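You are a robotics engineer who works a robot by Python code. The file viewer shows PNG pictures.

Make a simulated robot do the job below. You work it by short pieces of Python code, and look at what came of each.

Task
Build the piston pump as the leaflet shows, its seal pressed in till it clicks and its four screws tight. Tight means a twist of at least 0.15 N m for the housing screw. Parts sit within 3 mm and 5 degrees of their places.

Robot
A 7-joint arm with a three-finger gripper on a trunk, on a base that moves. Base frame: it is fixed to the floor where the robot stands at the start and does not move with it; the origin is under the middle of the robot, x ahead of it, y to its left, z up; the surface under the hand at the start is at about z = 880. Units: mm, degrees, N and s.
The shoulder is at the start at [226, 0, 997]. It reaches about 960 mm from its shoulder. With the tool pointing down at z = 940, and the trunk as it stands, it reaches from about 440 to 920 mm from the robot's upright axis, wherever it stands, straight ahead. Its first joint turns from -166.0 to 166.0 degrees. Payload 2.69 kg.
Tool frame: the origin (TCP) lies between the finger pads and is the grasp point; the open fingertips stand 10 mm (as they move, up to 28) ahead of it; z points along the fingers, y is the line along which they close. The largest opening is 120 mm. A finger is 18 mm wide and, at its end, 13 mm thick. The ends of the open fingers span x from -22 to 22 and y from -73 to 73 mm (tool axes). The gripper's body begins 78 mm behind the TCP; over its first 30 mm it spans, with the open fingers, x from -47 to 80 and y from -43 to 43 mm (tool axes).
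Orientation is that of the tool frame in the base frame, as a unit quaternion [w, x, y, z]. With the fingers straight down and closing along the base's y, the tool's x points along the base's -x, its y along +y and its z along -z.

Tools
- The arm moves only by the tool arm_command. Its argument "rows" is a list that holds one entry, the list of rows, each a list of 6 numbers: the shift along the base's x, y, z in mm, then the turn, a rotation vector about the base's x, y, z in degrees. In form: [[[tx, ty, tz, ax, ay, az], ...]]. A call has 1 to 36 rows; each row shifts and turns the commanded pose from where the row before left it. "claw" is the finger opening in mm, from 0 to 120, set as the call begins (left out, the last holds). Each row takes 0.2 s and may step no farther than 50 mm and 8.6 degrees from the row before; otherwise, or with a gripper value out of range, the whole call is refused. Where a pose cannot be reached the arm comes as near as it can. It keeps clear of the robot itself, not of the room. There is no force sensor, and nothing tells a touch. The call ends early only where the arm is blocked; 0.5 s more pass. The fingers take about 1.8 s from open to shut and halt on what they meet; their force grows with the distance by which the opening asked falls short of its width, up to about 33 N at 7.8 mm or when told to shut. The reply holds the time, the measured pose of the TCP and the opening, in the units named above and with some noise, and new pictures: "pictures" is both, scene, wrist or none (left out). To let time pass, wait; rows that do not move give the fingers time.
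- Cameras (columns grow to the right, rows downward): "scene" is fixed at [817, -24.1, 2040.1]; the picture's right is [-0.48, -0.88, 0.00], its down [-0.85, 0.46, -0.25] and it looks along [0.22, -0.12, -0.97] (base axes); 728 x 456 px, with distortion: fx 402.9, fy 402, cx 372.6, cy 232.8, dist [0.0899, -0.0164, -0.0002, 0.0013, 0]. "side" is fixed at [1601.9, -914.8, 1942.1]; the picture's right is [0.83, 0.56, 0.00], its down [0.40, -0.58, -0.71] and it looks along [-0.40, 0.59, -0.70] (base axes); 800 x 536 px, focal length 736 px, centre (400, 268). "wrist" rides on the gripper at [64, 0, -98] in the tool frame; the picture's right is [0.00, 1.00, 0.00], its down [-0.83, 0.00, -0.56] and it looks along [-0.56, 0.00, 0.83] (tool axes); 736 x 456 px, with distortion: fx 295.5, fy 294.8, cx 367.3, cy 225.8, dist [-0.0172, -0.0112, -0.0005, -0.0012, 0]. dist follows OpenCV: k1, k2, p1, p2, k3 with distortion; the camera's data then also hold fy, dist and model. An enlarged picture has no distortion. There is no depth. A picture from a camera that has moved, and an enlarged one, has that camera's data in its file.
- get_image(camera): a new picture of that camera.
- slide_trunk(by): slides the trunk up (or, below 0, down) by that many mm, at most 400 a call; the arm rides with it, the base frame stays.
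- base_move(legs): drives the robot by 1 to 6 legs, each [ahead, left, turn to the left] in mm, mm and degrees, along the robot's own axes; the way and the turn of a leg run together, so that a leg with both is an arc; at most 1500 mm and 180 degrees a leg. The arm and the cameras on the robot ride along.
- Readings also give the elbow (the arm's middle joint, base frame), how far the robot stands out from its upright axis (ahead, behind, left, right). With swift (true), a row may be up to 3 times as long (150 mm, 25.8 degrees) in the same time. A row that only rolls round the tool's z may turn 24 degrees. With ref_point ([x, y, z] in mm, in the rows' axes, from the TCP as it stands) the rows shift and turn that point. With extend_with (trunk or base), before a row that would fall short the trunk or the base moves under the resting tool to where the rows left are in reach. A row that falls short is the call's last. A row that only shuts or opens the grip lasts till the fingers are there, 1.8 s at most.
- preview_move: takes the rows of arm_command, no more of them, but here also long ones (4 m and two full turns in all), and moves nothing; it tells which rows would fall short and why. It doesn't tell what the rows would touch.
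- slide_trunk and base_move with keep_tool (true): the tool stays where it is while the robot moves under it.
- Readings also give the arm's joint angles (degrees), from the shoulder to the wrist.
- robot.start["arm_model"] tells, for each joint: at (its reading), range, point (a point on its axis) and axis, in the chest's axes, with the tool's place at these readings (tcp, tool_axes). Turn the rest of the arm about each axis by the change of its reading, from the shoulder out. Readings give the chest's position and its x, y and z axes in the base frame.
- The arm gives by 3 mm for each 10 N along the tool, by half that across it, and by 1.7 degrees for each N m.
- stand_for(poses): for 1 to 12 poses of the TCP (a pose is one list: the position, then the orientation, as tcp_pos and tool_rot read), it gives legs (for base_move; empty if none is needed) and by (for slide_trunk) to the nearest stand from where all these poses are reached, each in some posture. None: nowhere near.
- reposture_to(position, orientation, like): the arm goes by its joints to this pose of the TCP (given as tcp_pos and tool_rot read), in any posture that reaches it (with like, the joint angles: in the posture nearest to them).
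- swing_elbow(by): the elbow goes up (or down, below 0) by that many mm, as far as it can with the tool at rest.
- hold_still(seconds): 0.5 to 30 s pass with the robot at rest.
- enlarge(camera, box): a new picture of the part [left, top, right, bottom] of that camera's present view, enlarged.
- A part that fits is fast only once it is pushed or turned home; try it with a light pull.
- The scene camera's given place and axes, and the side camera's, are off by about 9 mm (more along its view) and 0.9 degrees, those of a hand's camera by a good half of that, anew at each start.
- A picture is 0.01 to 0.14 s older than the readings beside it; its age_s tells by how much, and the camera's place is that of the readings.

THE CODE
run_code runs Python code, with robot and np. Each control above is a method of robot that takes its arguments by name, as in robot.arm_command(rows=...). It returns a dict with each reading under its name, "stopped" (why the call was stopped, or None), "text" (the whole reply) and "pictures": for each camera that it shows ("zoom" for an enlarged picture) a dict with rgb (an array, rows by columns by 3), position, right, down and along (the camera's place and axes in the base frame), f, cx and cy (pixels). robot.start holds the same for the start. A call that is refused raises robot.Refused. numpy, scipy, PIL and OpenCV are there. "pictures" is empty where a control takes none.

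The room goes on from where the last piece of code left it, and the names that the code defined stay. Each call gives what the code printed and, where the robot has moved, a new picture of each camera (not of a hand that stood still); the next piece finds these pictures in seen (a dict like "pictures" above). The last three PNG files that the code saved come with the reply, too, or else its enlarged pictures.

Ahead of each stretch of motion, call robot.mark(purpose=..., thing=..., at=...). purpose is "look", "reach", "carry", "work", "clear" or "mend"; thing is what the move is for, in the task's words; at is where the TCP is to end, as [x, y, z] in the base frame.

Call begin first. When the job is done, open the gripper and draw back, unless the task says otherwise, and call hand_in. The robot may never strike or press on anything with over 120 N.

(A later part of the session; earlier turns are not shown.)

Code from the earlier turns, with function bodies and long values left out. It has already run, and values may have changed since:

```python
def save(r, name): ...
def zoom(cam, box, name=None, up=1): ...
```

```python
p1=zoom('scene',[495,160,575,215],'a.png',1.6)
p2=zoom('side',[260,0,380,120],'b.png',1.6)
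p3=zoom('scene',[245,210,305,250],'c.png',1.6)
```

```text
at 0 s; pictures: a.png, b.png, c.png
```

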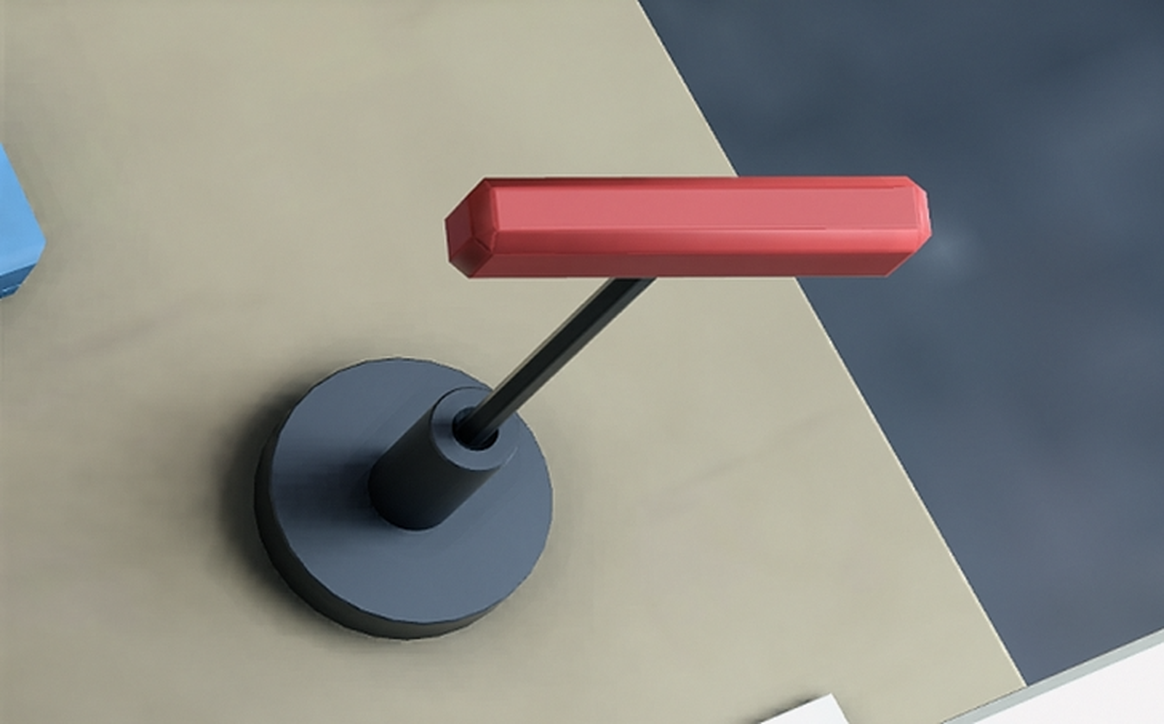

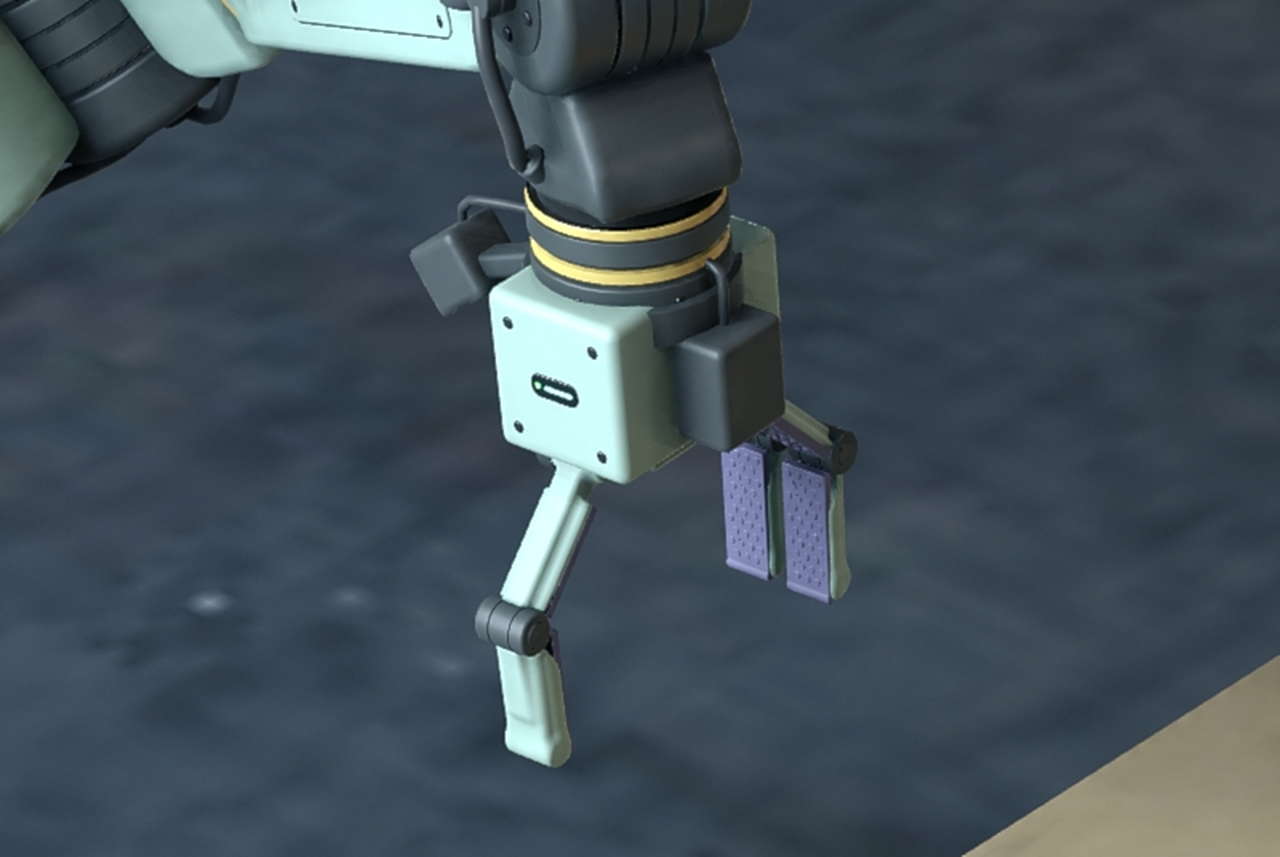

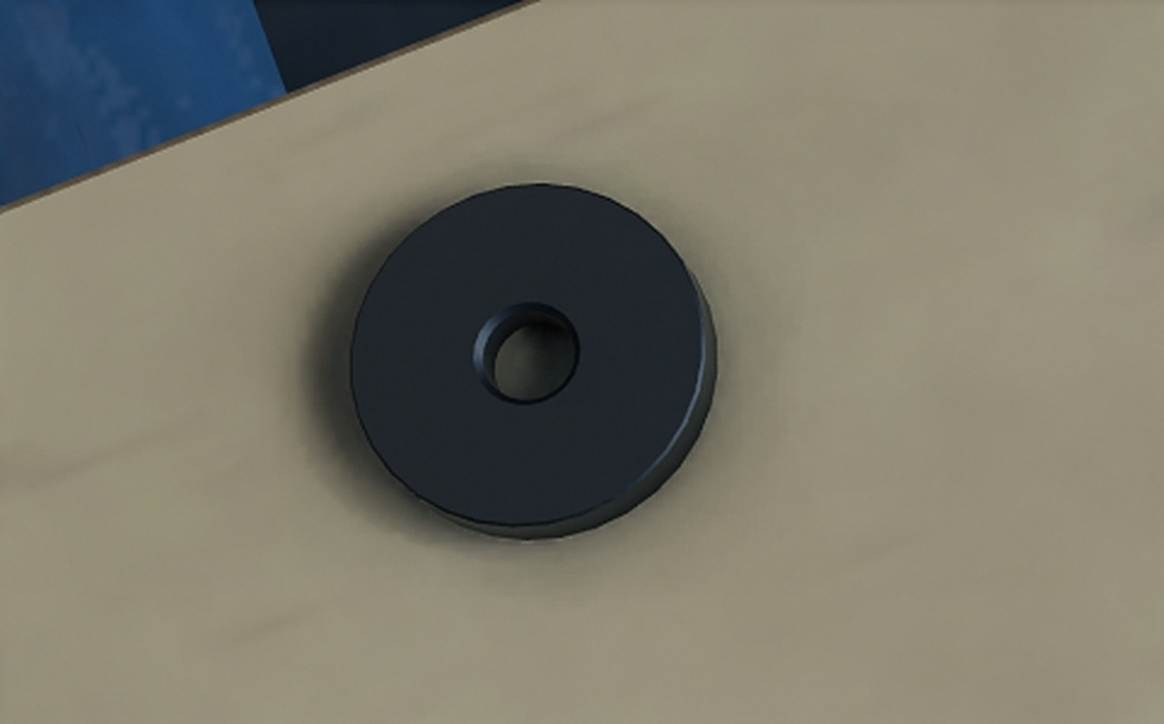

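```python
for i in range(6):
    r=robot.get_image(camera='wrist')
    p=r['pictures']['wrist']
    print({k:v for k,v in r.items() if k not in('pictures','text')})
    print({k:v for k,v in p.items() if k!='rgb'})
print(r['text'])
for c in ['scene','side','wrist']:
    print({k:v for k,v in robot.start['pictures'][c].items() if k!='rgb'})
print([a for a in dir(robot) if not a.startswith('_')])
import os; print(os.listdir('.'))
```

```text
{'stopped': None, 'taken': ''}
{'position': array([ 511.7,  250.5, 1097.2]), 'right': array([-0.0053,  1.    , -0.0011]), 'down': array([0.8312, 0.0051, 0.556 ]), 'along': array([ 0.5559,  0.002 , -0.8312]), 'f': 295.5, 'cx': 367.3, 'cy': 225.8, 'fy': 294.8, 'dist': array([-0.0172, -0.0112, -0.0005, -0.0012,  0.    ]), 'model': 'radial', 'age_s': 0.045}
{'stopped': None, 'taken': ''}
{'position': array([ 511.7,  250.5, 1097.2]), 'right': array([-0.0053,  1.    , -0.0011]), 'down': array([0.8312, 0.0051, 0.556 ]), 'along': array([ 0.5559,  0.002 , -0.8312]), 'f': 295.5, 'cx': 367.3, 'cy': 225.8, 'fy': 294.8, 'dist': array([-0.0172, -0.0112, -0.0005, -0.0012,  0.    ]), 'model': 'radial', 'age_s': 0.045}
{'stopped': None, 'taken': ''}
{'position': array([ 511.7,  250.5, 1097.2]), 'right': array([-0.0053,  1.    , -0.0011]), 'down': array([0.8312, 0.0051, 0.556 ]), 'along': array([ 0.5559,  0.002 , -0.8312]), 'f': 295.5, 'cx': 367.3, 'cy': 225.8, 'fy': 294.8, 'dist': array([-0.0172, -0.0112, -0.0005, -0.0012,  0.    ]), 'model': 'radial', 'age_s': 0.045}
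{'stopped': None, 'taken': ''}
{'position': array([ 511.7,  250.5, 1097.2]), 'right': array([-0.0053,  1.    , -0.0011]), 'down': array([0.8312, 0.0051, 0.556 ]), 'along': array([ 0.5559,  0.002 , -0.8312]), 'f': 295.5, 'cx': 367.3, 'cy': 225.8, 'fy': 294.8, 'dist': array([-0.0172, -0.0112, -0.0005, -0.0012,  0.    ]), 'model': 'radial', 'age_s': 0.045}
{'stopped': None, 'taken': ''}
{'position': array([ 511.7,  250.5, 1097.2]), 'right': array([-0.0053,  1.    , -0.0011]), 'down': array([0.8312, 0.0051, 0.556 ]), 'along': array([ 0.5559,  0.002 , -0.8312]), 'f': 295.5, 'cx': 367.3, 'cy': 225.8, 'fy': 294.8, 'dist': array([-0.0172, -0.0112, -0.0005, -0.0012,  0.    ]), 'model': 'radial', 'age_s': 0.045}
{'stopped': None, 'taken': ''}
{'position': array([ 511.7,  250.5, 1097.2]), 'right': array([-0.0053,  1.    , -0.0011]), 'down': array([0.8312, 0.0051, 0.556 ]), 'along': array([ 0.5559,  0.002 , -0.8312]), 'f': 295.5, 'cx': 367.3, 'cy': 225.8, 'fy': 294.8, 'dist': array([-0.0172, -0.0112, -0.0005, -0.0012,  0.    ]), 'model': 'radial', 'age_s': 0.045}
taken
{'position': array([ 817. ,  -24.1, 2040.1]), 'right': array([-0.4783, -0.8782,  0.    ]), 'down': array([-0.8513,  0.4637, -0.2455]), 'along': array([ 0.2156, -0.1174, -0.9694]), 'f': 402.9, 'cx': 372.6, 'cy': 232.8, 'fy': 402.0, 'dist': array([ 0.0899, -0.0164, -0.0002,  0.0013,  0.    ]), 'model': 'radial', 'age_s': 0.03}
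{'position': array([1601.9, -914.8, 1942.1]), 'right': array([0.8253, 0.5648, 0.    ]), 'down': array([ 0.3975, -0.5808, -0.7104]), 'along': array([-0.4012,  0.5863, -0.7038]), 'f': 736.3, 'cx': 400.0, 'cy': 268.0, 'age_s': 0.017}
{'position': array([ 511.7,  250.5, 1097.2]), 'right': array([-0.0053,  1.    , -0.0011]), 'down': array([0.8312, 0.0051, 0.556 ]), 'along': array([ 0.5559,  0.002 , -0.8312]), 'f': 295.5, 'cx': 367.3, 'cy': 225.8, 'fy': 294.8, 'dist': array([-0.0172, -0.0112, -0.0005, -0.0012,  0.    ]), 'model': 'radial', 'age_s': 0.045}
['Refused', 'start']
['now.json', '.link', '.new', 'a.png', '.mark', 'c.png', '.shown', 'printed.txt', 'pics', 'b.png']
at 0 s; pictures: none, as the robot has not moved
```

```python
print(robot.start['tool_rot'], robot.start['tcp_pos'])
lib = r'''
import numpy as np, cv2, pickle
from PIL import Image, ImageDraw
from scipy.spatial.transform import Rotation as Rot
from scipy.optimize import least_squares
from scipy import ndimage as ndi
CORR={'scene':np.zeros(6),'side':np.zeros(6),'wrist':np.zeros(6)}  # dp (camera axes), rotvec (camera axes, rad)
def Rcam(p):
    M=np.array([p['right'],p['down'],p['along']],float).T
    U,_,Vt=np.linalg.svd(M); return U@Vt
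def pose(p,corr=None):
    c=(CORR if corr is None else corr)[p['cam']]
    R=Rcam(p)
    return np.array(p['position'],float)+R@c[:3], R@Rot.from_rotvec(c[3:]).as_matrix()
def proj(p,X,corr=None):
    o,R=pose(p,corr); X=np.asarray(X,float)
    c=(X-o)@R
    x=c[...,0]/c[...,2]; y=c[...,1]/c[...,2]
    if 'dist' in p and p['dist'] is not None:
        k1,k2,p1,p2,k3=p['dist']; r2=x*x+y*y; g=1+k1*r2+k2*r2*r2+k3*r2**3
        x,y=x*g+2*p1*x*y+p2*(r2+2*x*x), y*g+p1*(r2+2*y*y)+2*p2*x*y
    return np.stack([p['f']*x+p['cx'],p.get('fy',p['f'])*y+p['cy']],-1)
def nrm(p,uv):
    uv=np.asarray(uv,float)
    x=(uv[...,0]-p['cx'])/p['f']; y=(uv[...,1]-p['cy'])/p.get('fy',p['f'])
    if 'dist' in p and p['dist'] is not None:
        k1,k2,p1,p2,k3=p['dist']; x0,y0=x,y
        for i in range(20):
            r2=x*x+y*y; g=1+k1*r2+k2*r2*r2+k3*r2**3
            x,y=(x0-2*p1*x*y-p2*(r2+2*x*x))/g,(y0-p1*(r2+2*y*y)-2*p2*x*y)/g
    return np.stack([x,y,np.ones_like(x)],-1)
def ray(p,uv,corr=None):
    o,R=pose(p,corr); d=nrm(p,uv)@R.T
    return o,d/np.linalg.norm(d,axis=-1,keepdims=True)
def onz(p,uv,z,corr=None):
    o,d=ray(p,uv,corr); t=(z-o[2])/d[...,2]
    return o+d*t[...,None] if np.ndim(t) else o+d*t
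def tri(obs,corr=None):
    A=np.zeros((3,3));b=np.zeros(3);rs=[]
    for p,uv in obs:
        o,d=ray(p,uv,corr); M=np.eye(3)-np.outer(d,d); A+=M;b+=M@o; rs.append((o,M))
    X=np.linalg.solve(A,b)
    return X,[float(np.linalg.norm(M@(X-o))) for o,M in rs]
'''
open('lib.py','w').write(lib); exec(lib)
np.set_printoptions(precision=2,suppress=True,linewidth=150)
S0={c:dict(robot.start['pictures'][c],cam=c) for c in ['scene','side','wrist']}
pts={'base_hole':((391,356),(310,207)),'bush':((325,323.5),(400.5,213)),'valve':((270,358),(440,176)),'seal':((275,401),(412,152)),
'barrel':((192.5,308),(551,171)),'housing':((268,279),(484,190)),'swash':((272,229.5),(535,272)),'bearing':((376.5,316),(344.5,242)),
'spring':((428.5,236),(320,341)),'shaft':((378,264),(366.5,225)),'pist0':((394,198.5),(392,346)),'pist6':((483,168.5),(267.5,447)),
'screw0':((370.5,253.5),(388.5,287.5)),'screw3':((353,200.5),(452.5,335.5)),'key':((543.5,176),(164.5,396)),'keystand':((521,195),(185,441.5)),
'leafTL':((446,264),(279,198)),'leafTR':((615,195),(58,342))}
for k,(a,b) in pts.items():
    X,e=tri([(S0['scene'],a),(S0['side'],b)]); print(k,X,np.round(e,1))
for uv in [(352,455),(637,325),(514,114),(105,275),(147,455)]:
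    print(uv,onz(S0['scene'],uv,880))
```

```text
[0.0, 0.0, 1.0, 0.0] [576.0, 251.6, 998.7]
base_hole [755.7  -34.84 931.53] [9.8 9.8]
bush [912.46  80.51 907.87] [8. 8.]
valve [905.12 251.55 895.05] [8.9 8.9]
seal [803.76 283.13 902.45] [10.9 10.9]
barrel [1121.96  372.23  924.49] [10.7 10.7]
housing [1074.26  149.11  998.44] [5.8 5.8]
swash [1229.19   96.33  892.3 ] [8.3 8.3]
bearing [862.5  -52.91 899.23] [7.7 7.7]
spring [ 990.1  -293.63  904.26] [8.5 8.5]
shaft [ 968.02 -112.79 1042.11] [8.4 8.4]
pist0 [1125.72 -255.1   944.26] [6.6 6.6]
pist6 [1081.04 -526.41  942.72] [5.3 5.3]
screw0 [1022.64 -121.14  914.79] [7.7 7.7]
screw3 [1187.46 -152.65  912.68] [7.1 7.1]
key [ 961.63 -593.11 1060.42] [5.5 5.5]
keystand [ 960.88 -585.24  927.91] [2.8 2.8]
leafTL [ 879.57 -235.78 1149.63] [7.8 7.8]
leafTR [ 835.14 -647.5  1151.91] [7.3 7.3]
(352, 455) [585.74 162.15 880.  ]
(637, 325) [ 505.94 -669.42  880.  ]
(514, 114) [1201.74 -740.02  880.  ]
(105, 275) [1326.51  552.94  880.  ]
(147, 455) [839.9  608.64 880.  ]
at 0 s; pictures: none, as the robot has not moved
```

```python
lib2 = r'''
SZ={'scene':(728,456),'side':(800,536),'wrist':(736,456)}
def zoomuv(cam,uv,k=6):
    W,H=SZ[cam]; w,h=W/k,H/k
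    l=min(max(uv[0]-w/2,0),W-w); t=min(max(uv[1]-h/2,0),H-h)
    r=robot.enlarge(camera=cam,box=[float(l),float(t),float(l+w),float(t+h)])
    p=dict(r['pictures']['zoom'],cam=cam); p['rgb']=np.array(p['rgb']).astype(np.uint8); p.pop('dist',None)
    return p
def full(cam):
    r=robot.get_image(camera=cam); p=dict(r['pictures'][cam],cam=cam); p['rgb']=np.array(p['rgb']).astype(np.uint8); return p
def zoomat(cam,X,k=6):
    p=S0[cam] if cam!='wrist' else full('wrist')
    return zoomuv(cam,proj(p,X),k)
def samp(p,X,corr=None,order=1):
    uv=proj(p,X,corr)-0.5
    im=p['rgb'].astype(np.float32)
    return np.stack([ndi.map_coordinates(im[...,c],[uv[...,1],uv[...,0]],order=order,mode='nearest') for c in range(3)],-1)
def rect(p,C,half,n=400,corr=None,order=3):
    # picture: up = +x, left = +y
    s=(np.arange(n)+0.5)/n*2*half-half
    Y,Xx=np.meshgrid(-s,-s)
    P=np.stack([C[0]+Xx,C[1]+Y,np.full_like(Y,C[2])],-1)
    return np.clip(samp(p,P,corr,order),0,255).astype(np.uint8)
def rect_px(C,half,n,X):
    X=np.asarray(X,float)
    return np.stack([(half-(X[...,1]-C[1]))/(2*half)*n,(half-(X[...,0]-C[0]))/(2*half)*n],-1)
def rect_xy(C,half,n,uv):
    return np.array([C[0]+half-uv[1]/n*2*half, C[1]+half-uv[0]/n*2*half, C[2]])
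def fitc(p,C,r0,dr=1.0,pol=0,arc=None,corr=None,it=3,fixr=False,N=120,sig=None,ch=None):
    C=np.array(C,float); r=r0
    o,R=pose(p,corr); mmpx=np.linalg.norm(C-o)/p['f']
    for k in range(it):
        a=np.linspace(0,2*np.pi,N,endpoint=False) if arc is None else np.concatenate([np.radians(np.linspace(a0,a1,max(6,int(N*(a1-a0)/360)))) for a0,a1 in arc])
        d=dr if k==0 else max(dr*0.6**k,1.5*mmpx)
        st=mmpx/4; pad=3*mmpx
        rr=np.arange(r-d-pad,r+d+pad,st)
        P=np.stack([C[0]+np.cos(a)[:,None]*rr,C[1]+np.sin(a)[:,None]*rr,np.full((len(a),len(rr)),C[2])],-1)
        I=samp(p,P,corr)
        G=ndi.gaussian_filter1d(I,(sig or 0.7)*4,axis=1,order=1)
        if ch is not None: g=G@np.array(ch,float); g=g*pol if pol else abs(g)
        else: g=np.linalg.norm(G,axis=-1) if pol==0 else pol*G.mean(-1)
        m=abs(rr-r)<=d
        g2=np.where(m[None],g,-1e9); j=g2.argmax(1); w=g2.max(1)
        j=np.clip(j,1,len(rr)-2); i=np.arange(len(a))
        y0,y1,y2=g[i,j-1],g[i,j],g[i,j+1]; den=y0-2*y1+y2
        off=np.clip(np.where(den<-1e-9,0.5*(y0-y2)/np.minimum(den,-1e-9),0),-1,1)
        re=rr[j]+off*st
        Q=np.stack([C[0]+np.cos(a)*re,C[1]+np.sin(a)*re],-1)
        ww=np.clip(w/max(np.percentile(w,60),1e-6),0,1)
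        f=lambda q:(np.hypot(Q[:,0]-q[0],Q[:,1]-q[1])-(r0 if fixr else q[2]))*ww
        s=least_squares(f,[C[0],C[1],r],loss='cauchy',f_scale=max(0.3*mmpx,0.04))
        C[:2]=s.x[:2]; r=r0 if fixr else s.x[2]
    res=np.hypot(Q[:,0]-C[0],Q[:,1]-C[1])-r
    return dict(C=C,r=r,mad=float(np.median(abs(res))),uv=proj(p,C,corr),Q=Q,p=p)
def tile(ims,cols,name,labels=None):
    h=max(i.shape[0] for i in ims); w=max(i.shape[1] for i in ims)
    rows=(len(ims)+cols-1)//cols
    T=Image.new('RGB',(cols*w,rows*h))
    for k,i in enumerate(ims):
        T.paste(Image.fromarray(i),((k%cols)*w,(k//cols)*h))
        if labels: ImageDraw.Draw(T).text(((k%cols)*w+3,(k//cols)*h+3),str(labels[k]),fill=(255,255,0))
    T.save(name)
def showfit(F,half=None,n=300,corr=None):
    half=half or F['r']*1.5
    im=rect(F['p'],F['C'],half,n,corr).copy()
    for q in rect_px(F['C'],half,n,F['Q'])[::2]:
        cv2.circle(im,(int(q[0]*16-8),int(q[1]*16-8)),12,(255,0,0),-1,cv2.LINE_AA,4)
    cv2.drawMarker(im,(n//2,n//2),(0,255,0),cv2.MARKER_CROSS,8,1)
    return im
def gridim(im,C,half,step):
    im=im.copy(); n=im.shape[0]
    for k in range(-int(half//step),int(half//step)+1):
        t=int(round((half+k*step)/(2*half)*n))
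        L=10 if k%5==0 else 5
        cv2.line(im,(t,0),(t,L),(255,255,0),1); cv2.line(im,(0,t),(L,t),(255,255,0),1)
    cv2.drawMarker(im,(n//2,n//2),(0,255,0),cv2.MARKER_CROSS,8,1)
    return im
'''
open('lib2.py','w').write(lib2); exec(lib2)
Z0={}
for k,(a,b) in pts.items():
    Z0[k]={'scene':zoomuv('scene',a),'side':zoomuv('side',b)}
Z0['pist3']={'scene':zoomuv('scene',(438,184)),'side':zoomuv('side',(333,395))}
Z0['screw1']={'scene':zoomuv('scene',(362,227)),'side':zoomuv('side',(420,311))}
Z0['housingb']={'scene':zoomuv('scene',(278,285)),'side':zoomuv('side',(482,218))}
print(Z0['bush']['scene']['f'],Z0['bush']['side']['f'],Z0['bush']['scene']['rgb'].shape)
R0={k:tri([(S0['scene'],a),(S0['side'],b)])[0] for k,(a,b) in pts.items()}
ims=[];lab=[]
for k in ['base_hole','bush','valve','seal','barrel','housing','swash','bearing','spring','shaft','pist0','pist6','screw0','screw3']:
    for c,uv in zip(['scene','side'],pts[k]):
        C=onz(S0[c],uv,R0[k][2]); ims.append(gridim(rect(Z0[k][c],C,35,210),C,35,2)); lab.append(k+c)
tile(ims,6,'a.png',lab)
```

```text
2422.9 4414.6 (453, 728, 3)
at 0 s; pictures: a.png
```

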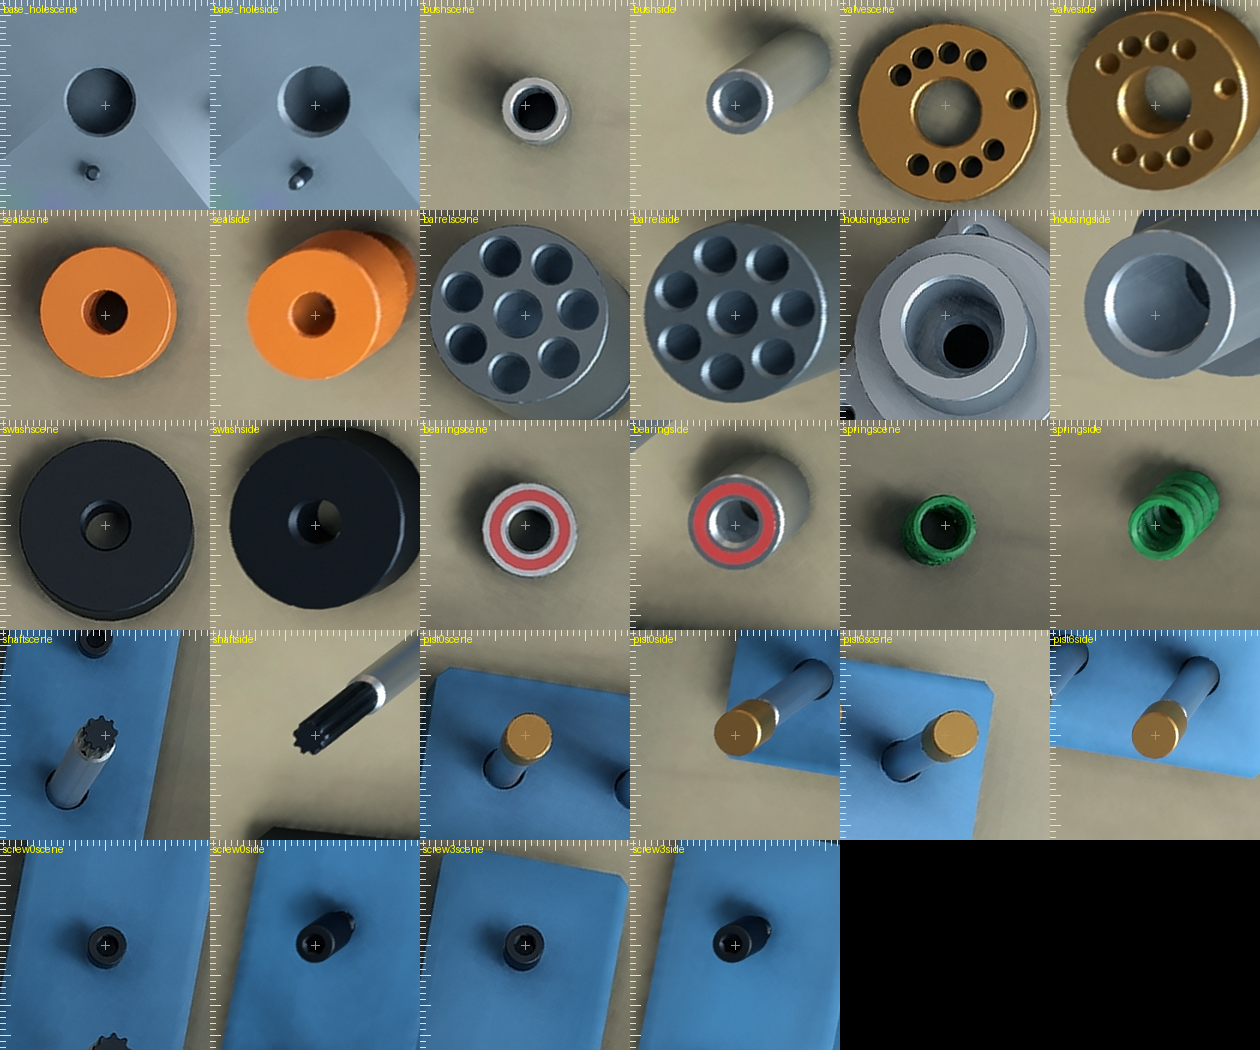

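```python
def px2(k,c,uv,half=35,n=210):
    i=0 if c=='scene' else 1
    C=onz(S0[c],pts[k][i],R0[k][2]); return rect_xy(C,half,n,(uv[0]%210,uv[1]%210))
spec={ # name: (key, scene px, side px, r, dr)
'base_hole':('base_hole',(101,101),(314,101),11.6,0.8),
'bush':('bush',(535,109),(738,102),7.8,0.7),
'valve':('valve',(947,112),(1156,100),11.6,0.8),
'seal':('seal',(105,312),(313,315),7.4,0.9),
'barrel':('barrel',(519,314),(734,313),8.1,0.7),
'housing':('housing',(954,314),(1159,304),16.4,0.9),
'swash':('swash',(105,525),(314,522),8.3,0.8),
'bearing':('bearing',(529,530),(733,523),13.2,0.9),
'pist0':('pist0',(529,735),(736,734),7.3,0.7),
'pist6':('pist6',(956,732),(1154,736),7.3,0.7),
'screw0':('screw0',(106,945),(314,945),6.2,0.7),
'screw3':('screw3',(524,944),(731,944),6.2,0.7)}
F0={};ims=[];lab=[]
for nme,(k,a,b,r,dr) in spec.items():
    for c,uv in (('scene',a),('side',b)):
        F=fitc(Z0[k][c],px2(k,c,uv),r,dr); F0[nme,c]=F; ims.append(showfit(F,n=210)); lab.append('%s %.2f %.2f'%(nme,F['r'],F['mad']))
tile(ims,6,'a.png',lab)
```

```text
at 0 s; pictures: a.png
```

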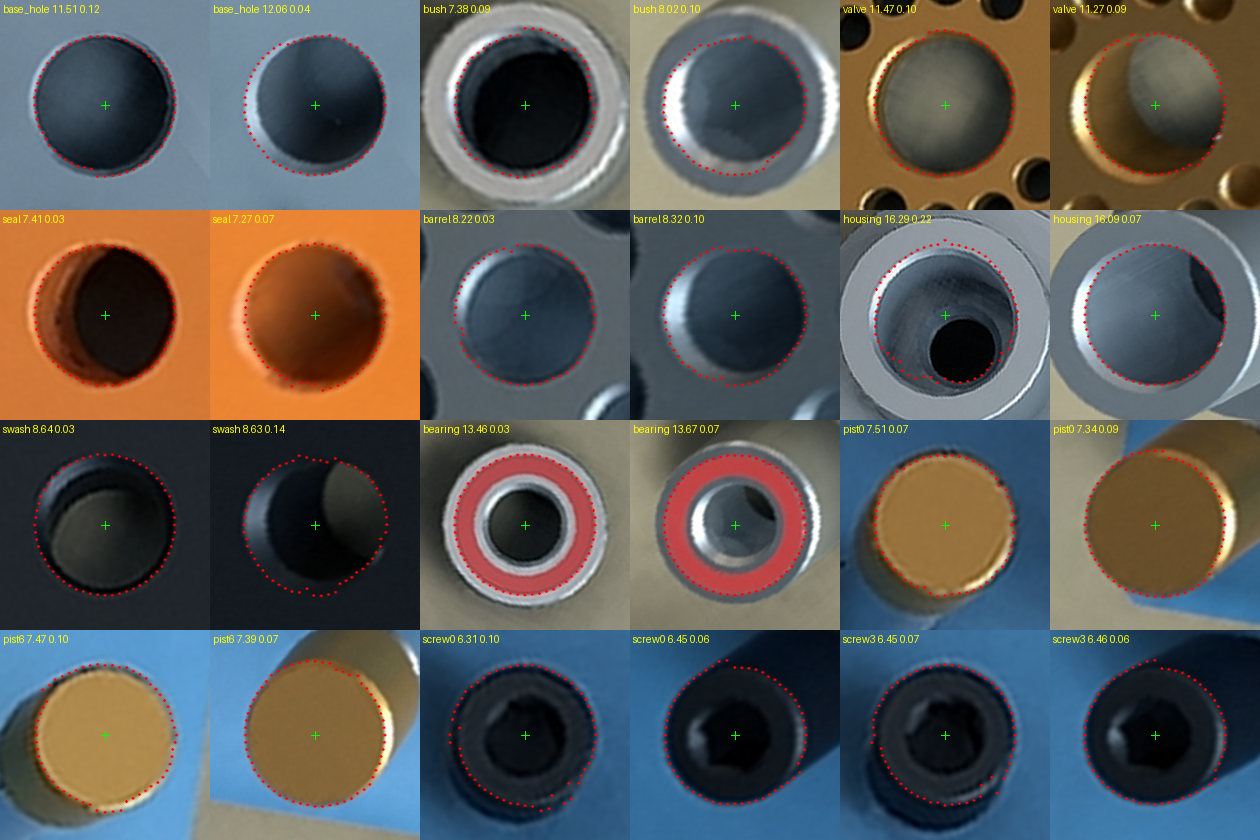

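```python
p=zoom('side',[0,0,330,330],'a.png',1.5)
p=zoom('wrist',[0,60,736,260],'b.png',1.5)
print(robot.preview_move(rows=[[[336,-171,0,0,0,0]]]))
print(robot.stand_for(poses=[[1229,96,905,0,0,1,0]]))
print(robot.stand_for(poses=[[1229,96,905,0,0,1,0],[750,-38,950,0,0,1,0]]))
print(robot.stand_for(poses=[[1081,-526,950,0,0,1,0],[750,-38,950,0,0,1,0]]))
```

```text
{'stopped': None, 'text': 'would fall short: row 1 (row 1: the arm is stretched; short by 8.0 mm and 0.0 degrees; no clear posture reaches the last pose from here; it does with the base 100.0 mm ahead and 0.0 to the left; it does with the tool turned by [0.0, -15.0, 0.0] degrees about the base axes; with extend_with the robot looks for a place from which the rows are in reach)', 'would fall short': 'row 1 (row 1: the arm is stretched; short by 8.0 mm and 0.0 degrees; no clear posture reaches the last pose from here; it does with the base 100.0 mm ahead and 0.0 to the left; it does with the tool turned by [0.0, -15.0, 0.0] degrees about the base axes; with extend_with the robot looks for a place from which the rows are in reach)', 'pictures': {}}
{'stopped': None, 'text': 'legs: [[375.0, 75.0, 0.0]]\nby: 0.0', 'legs': [[375.0, 75.0, 0.0]], 'by': 0.0, 'pictures': {}}
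{'stopped': None, 'text': 'legs: [[375.0, 150.0, 0.0]]\nby: 0.0', 'legs': [[375.0, 150.0, 0.0]], 'by': 0.0, 'pictures': {}}
{'stopped': None, 'text': 'legs: [[300.0, -375.0, 0.0]]\nby: 0.0', 'legs': [[300.0, -375.0, 0.0]], 'by': 0.0, 'pictures': {}}
at 0 s; pictures: scene, wrist, side, a.png, b.png
```

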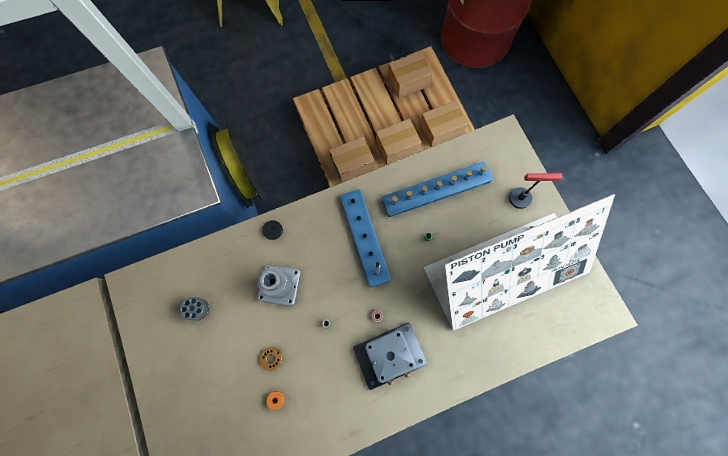

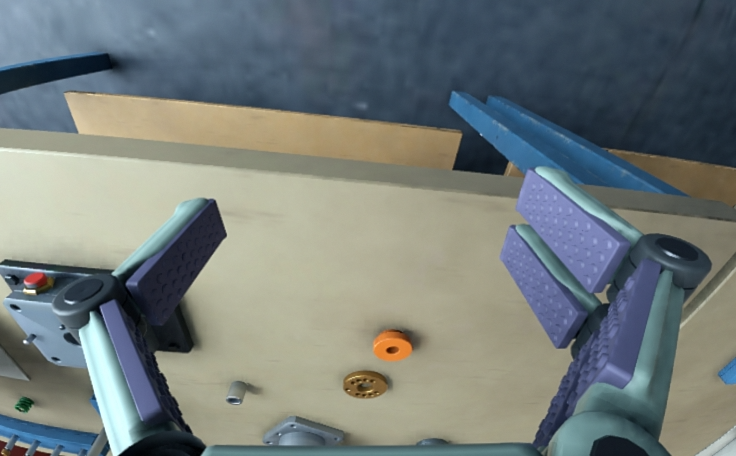

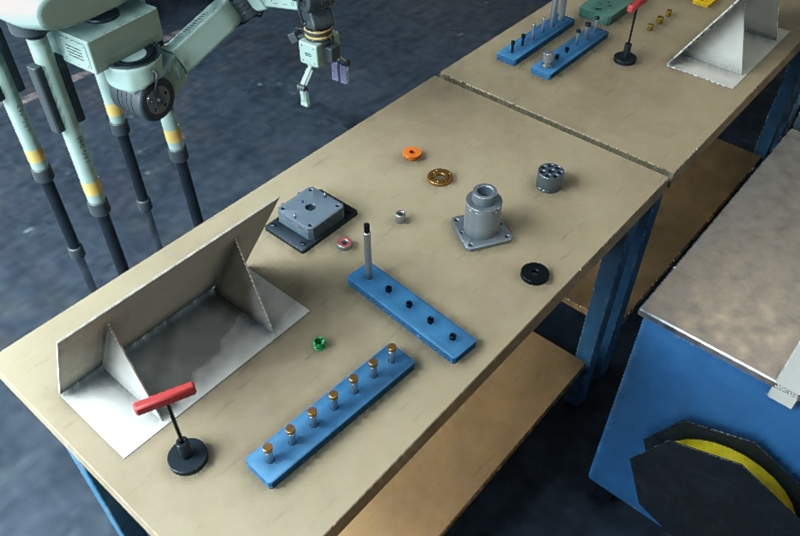

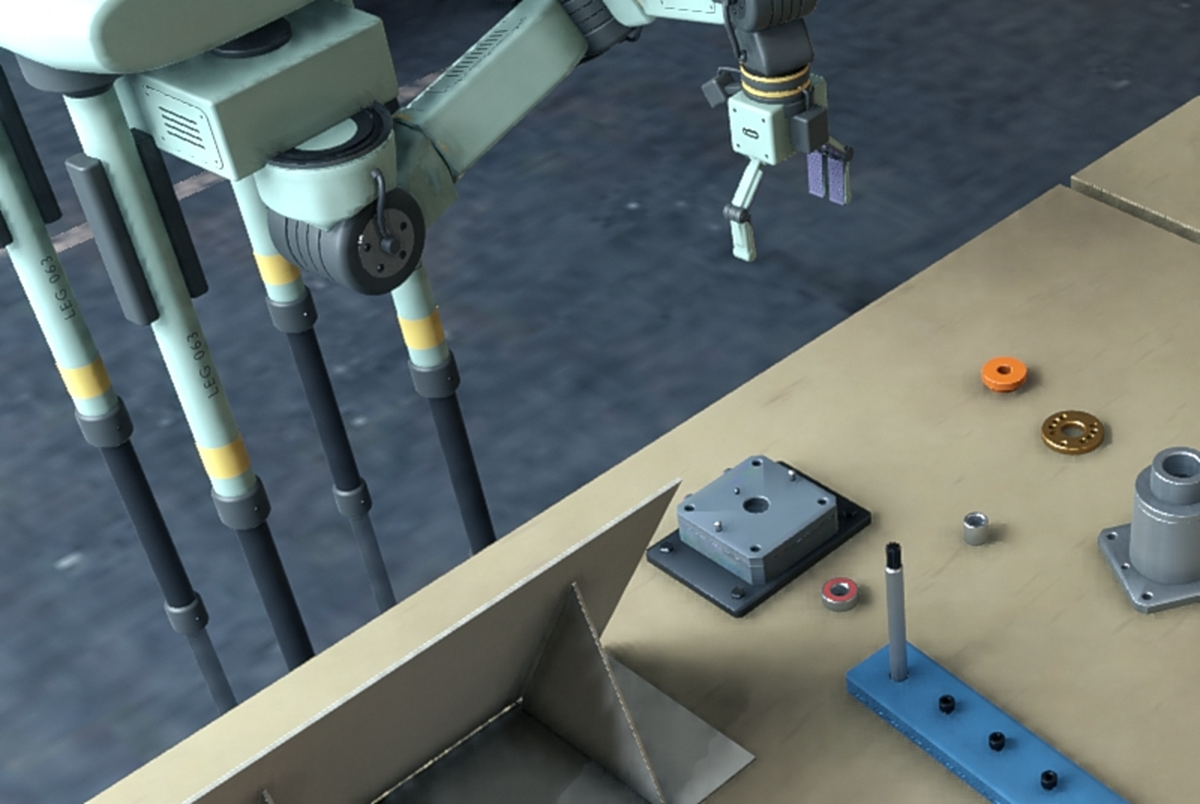

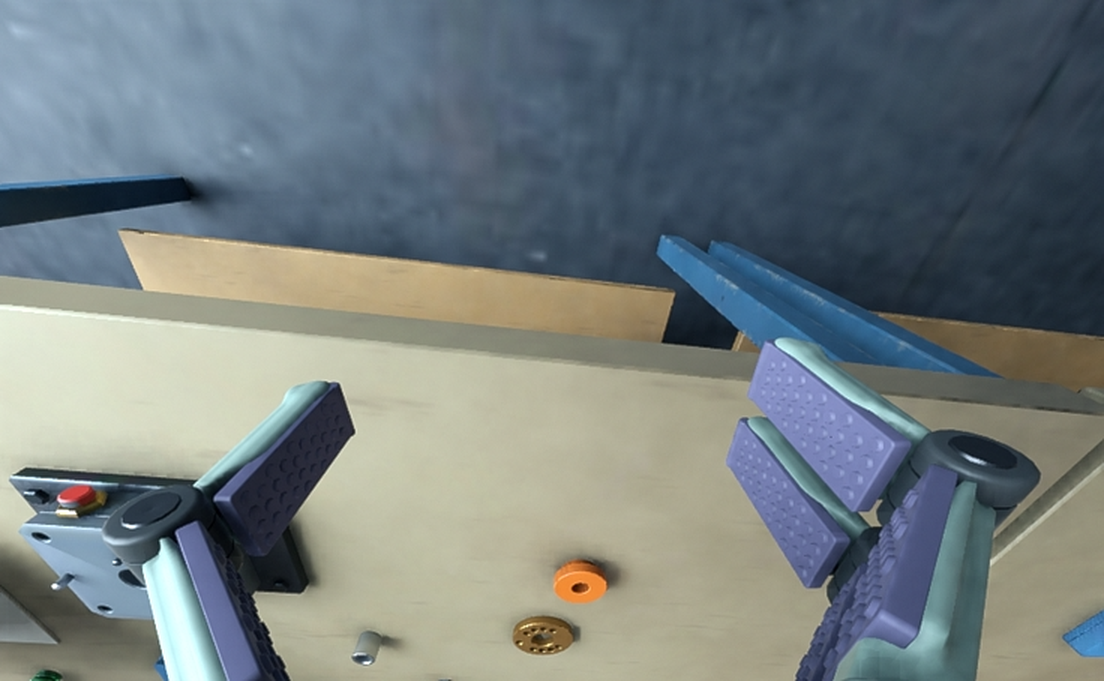

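```python
L=np.array([(103,420),(240,503),(293,310),(434,375)])/2.437
for z in range(400,900,50):
    P=onz(S0['side'],L,z); print(z,P[:,:2].mean(0),P[:,:2].round(0).tolist())
# table edge in wrist view
for uv in [(0,148),(200,163),(368,176),(700,214)]:
    print('edge',onz(S0['wrist'],uv,880))
for z in (100,200,300):
    print('shelf',z,onz(S0['wrist'],[(65,92),(462,130)],z))
print('feet',onz(S0['wrist'],[(110,60),(455,93)],0))
for uv in [(0,352),(440,77),(668,180),(335,533)]:
    print('side edge',onz(S0['side'],uv,880))
for uv in [(453,330),(590,273),(424,267),(555,213)]:
    print('leaf',onz(S0['scene'],uv,880))
```

```text
400 [-397.32  227.18] [[-551.0, 62.0], [-247.0, 51.0], [-545.0, 396.0], [-246.0, 400.0]]
450 [-332.5   190.15] [[-481.0, 30.0], [-187.0, 20.0], [-476.0, 353.0], [-186.0, 357.0]]
500 [-267.68  153.12] [[-412.0, -1.0], [-127.0, -12.0], [-406.0, 311.0], [-126.0, 314.0]]
550 [-202.86  116.1 ] [[-342.0, -33.0], [-67.0, -43.0], [-336.0, 268.0], [-67.0, 272.0]]
600 [-138.04   79.07] [[-272.0, -65.0], [-7.0, -74.0], [-267.0, 226.0], [-7.0, 229.0]]
650 [-73.22  42.04] [[-202.0, -96.0], [53.0, -106.0], [-197.0, 183.0], [53.0, 187.0]]
700 [-8.39  5.02] [[-132.0, -128.0], [113.0, -137.0], [-128.0, 141.0], [113.0, 144.0]]
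750 [ 56.43 -32.01] [[-63.0, -160.0], [173.0, -168.0], [-58.0, 98.0], [173.0, 101.0]]
800 [121.25 -69.04] [[7.0, -191.0], [233.0, -199.0], [12.0, 56.0], [233.0, 59.0]]
850 [ 186.07 -106.06] [[77.0, -223.0], [293.0, -231.0], [81.0, 13.0], [293.0, 16.0]]
edge [584.12 -42.04 880.  ]
edge [598.83 120.5  880.  ]
edge [609.25 251.34 880.  ]
edge [642.51 552.04 880.  ]
shelf 100 [[ 665.79 -721.74  100.  ]
 [ 790.26  568.02  100.  ]]
shelf 200 [[ 650.33 -624.24  200.  ]
 [ 762.32  536.18  200.  ]]
shelf 300 [[ 634.88 -526.75  300.  ]
 [ 734.39  504.34  300.  ]]
feet [[ 586.44 -604.79    0.  ]
 [ 691.62  553.02    0.  ]]
side edge [ 513.64 -626.28  880.  ]
side edge [662.53 654.54 880.  ]
side edge [1347.34  563.25  880.  ]
side edge [1235.5 -552.4  880. ]
leaf [ 723.38 -227.03  880.  ]
leaf [ 678.14 -647.57  880.  ]
leaf [ 913.63 -246.45  880.  ]
leaf [ 870.6  -666.16  880.  ]
at 0 s; pictures: none, as the robot has not moved
```

```python
lib3 = r'''
def fitf(p,C,r0,dr=1.2,frm='out',arc=None,corr=None,it=3,fixr=False,N=120,frac=0.3,tmin=1.2,sig=0.7):
    """first edge met when coming from outside ('out') or inside ('in')"""
    C=np.array(C,float); r=r0
    o,R=pose(p,corr); mmpx=np.linalg.norm(C-o)/p['f']
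    for k in range(it):
        a=np.linspace(0,2*np.pi,N,endpoint=False) if arc is None else np.concatenate([np.radians(np.linspace(a0,a1,max(6,int(N*(a1-a0)/360)))) for a0,a1 in arc])
        d=dr if k<2 else max(dr*0.6,1.5*mmpx)
        st=mmpx/4; pad=4*mmpx
        rr=np.arange(r-d-pad,r+d+pad,st)
        if frm=='out': rr=rr[::-1]
        P=np.stack([C[0]+np.cos(a)[:,None]*rr,C[1]+np.sin(a)[:,None]*rr,np.full((len(a),len(rr)),C[2])],-1)
        I=samp(p,P,corr)
        if arc is None: I=ndi.gaussian_filter1d(I,1.0,axis=0,mode='wrap')
        g=np.linalg.norm(ndi.gaussian_filter1d(I,sig*4,axis=1,order=1),axis=-1)*4
        m=abs(rr-r)<=d
        re=[];ww=[];aa=[]
        for i in range(len(a)):
            gi=g[i]; pk=np.where((gi[1:-1]>=gi[:-2])&(gi[1:-1]>gi[2:])&m[1:-1])[0]+1
            if len(pk)==0: continue
            th=max(frac*gi[pk].max(),tmin); pk=pk[gi[pk]>=th]
            if len(pk)==0: continue
            j=pk[0]; y0,y1,y2=gi[j-1:j+2]; off=0.5*(y0-y2)/min(y0-2*y1+y2,-1e-9)
            re.append(rr[j]+off*(rr[1]-rr[0])); ww.append(y1); aa.append(a[i])
        re,ww,aa=map(np.array,(re,ww,aa))
        Q=np.stack([C[0]+np.cos(aa)*re,C[1]+np.sin(aa)*re],-1)
        ww=np.clip(ww/np.percentile(ww,40),0,1)
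        f=lambda q:(np.hypot(Q[:,0]-q[0],Q[:,1]-q[1])-(r0 if fixr else q[2]))*ww
        s=least_squares(f,[C[0],C[1],r],loss='soft_l1',f_scale=max(0.3*mmpx,0.04))
        s=least_squares(f,s.x,loss='cauchy',f_scale=max(0.4*mmpx,0.05))
        C[:2]=s.x[:2]; r=r0 if fixr else s.x[2]
    res=np.hypot(Q[:,0]-C[0],Q[:,1]-C[1])-r
    return dict(C=C,r=r,mad=float(np.median(abs(res))),uv=proj(p,C,corr),Q=Q,p=p)
'''
open('lib3.py','w').write(lib3); exec(lib3)
spec2={'base_hole':(12.1,'out'),'bush':(8.0,'out'),'valve':(12.2,'out'),'seal':(7.8,'out'),'barrel':(8.3,'out'),'housing':(17.2,'out'),'swash':(8.6,'out'),'bearing':(13.5,'in'),'pist0':(7.1,'in'),'pist6':(7.1,'in'),'screw0':(4.0,'out'),'screw3':(4.0,'out')}
F1={};ims=[];lab=[]
for nme,(r,frm) in spec2.items():
    for c in ('scene','side'):
        F=fitf(F0[nme,c]['p'],F0[nme,c]['C'],r,1.5 if r>7.5 else 1.0,frm,frac=0.25); F1[nme,c]=F; ims.append(showfit(F,n=210)); lab.append('%s %.2f %.2f'%(nme,F['r'],F['mad']))
tile(ims,6,'a.png',lab)
W0={k:zoomuv('wrist',uv) for k,uv in {'seal':(392,347),'valve':(365,384),'bush':(235,397),'base':(35,330),'spring':(30,410),'housing':(305,425)}.items()}
tile([W0[k]['rgb'] for k in W0],2,'b.png',list(W0))
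```

```text
at 0 s; pictures: a.png, b.png
```

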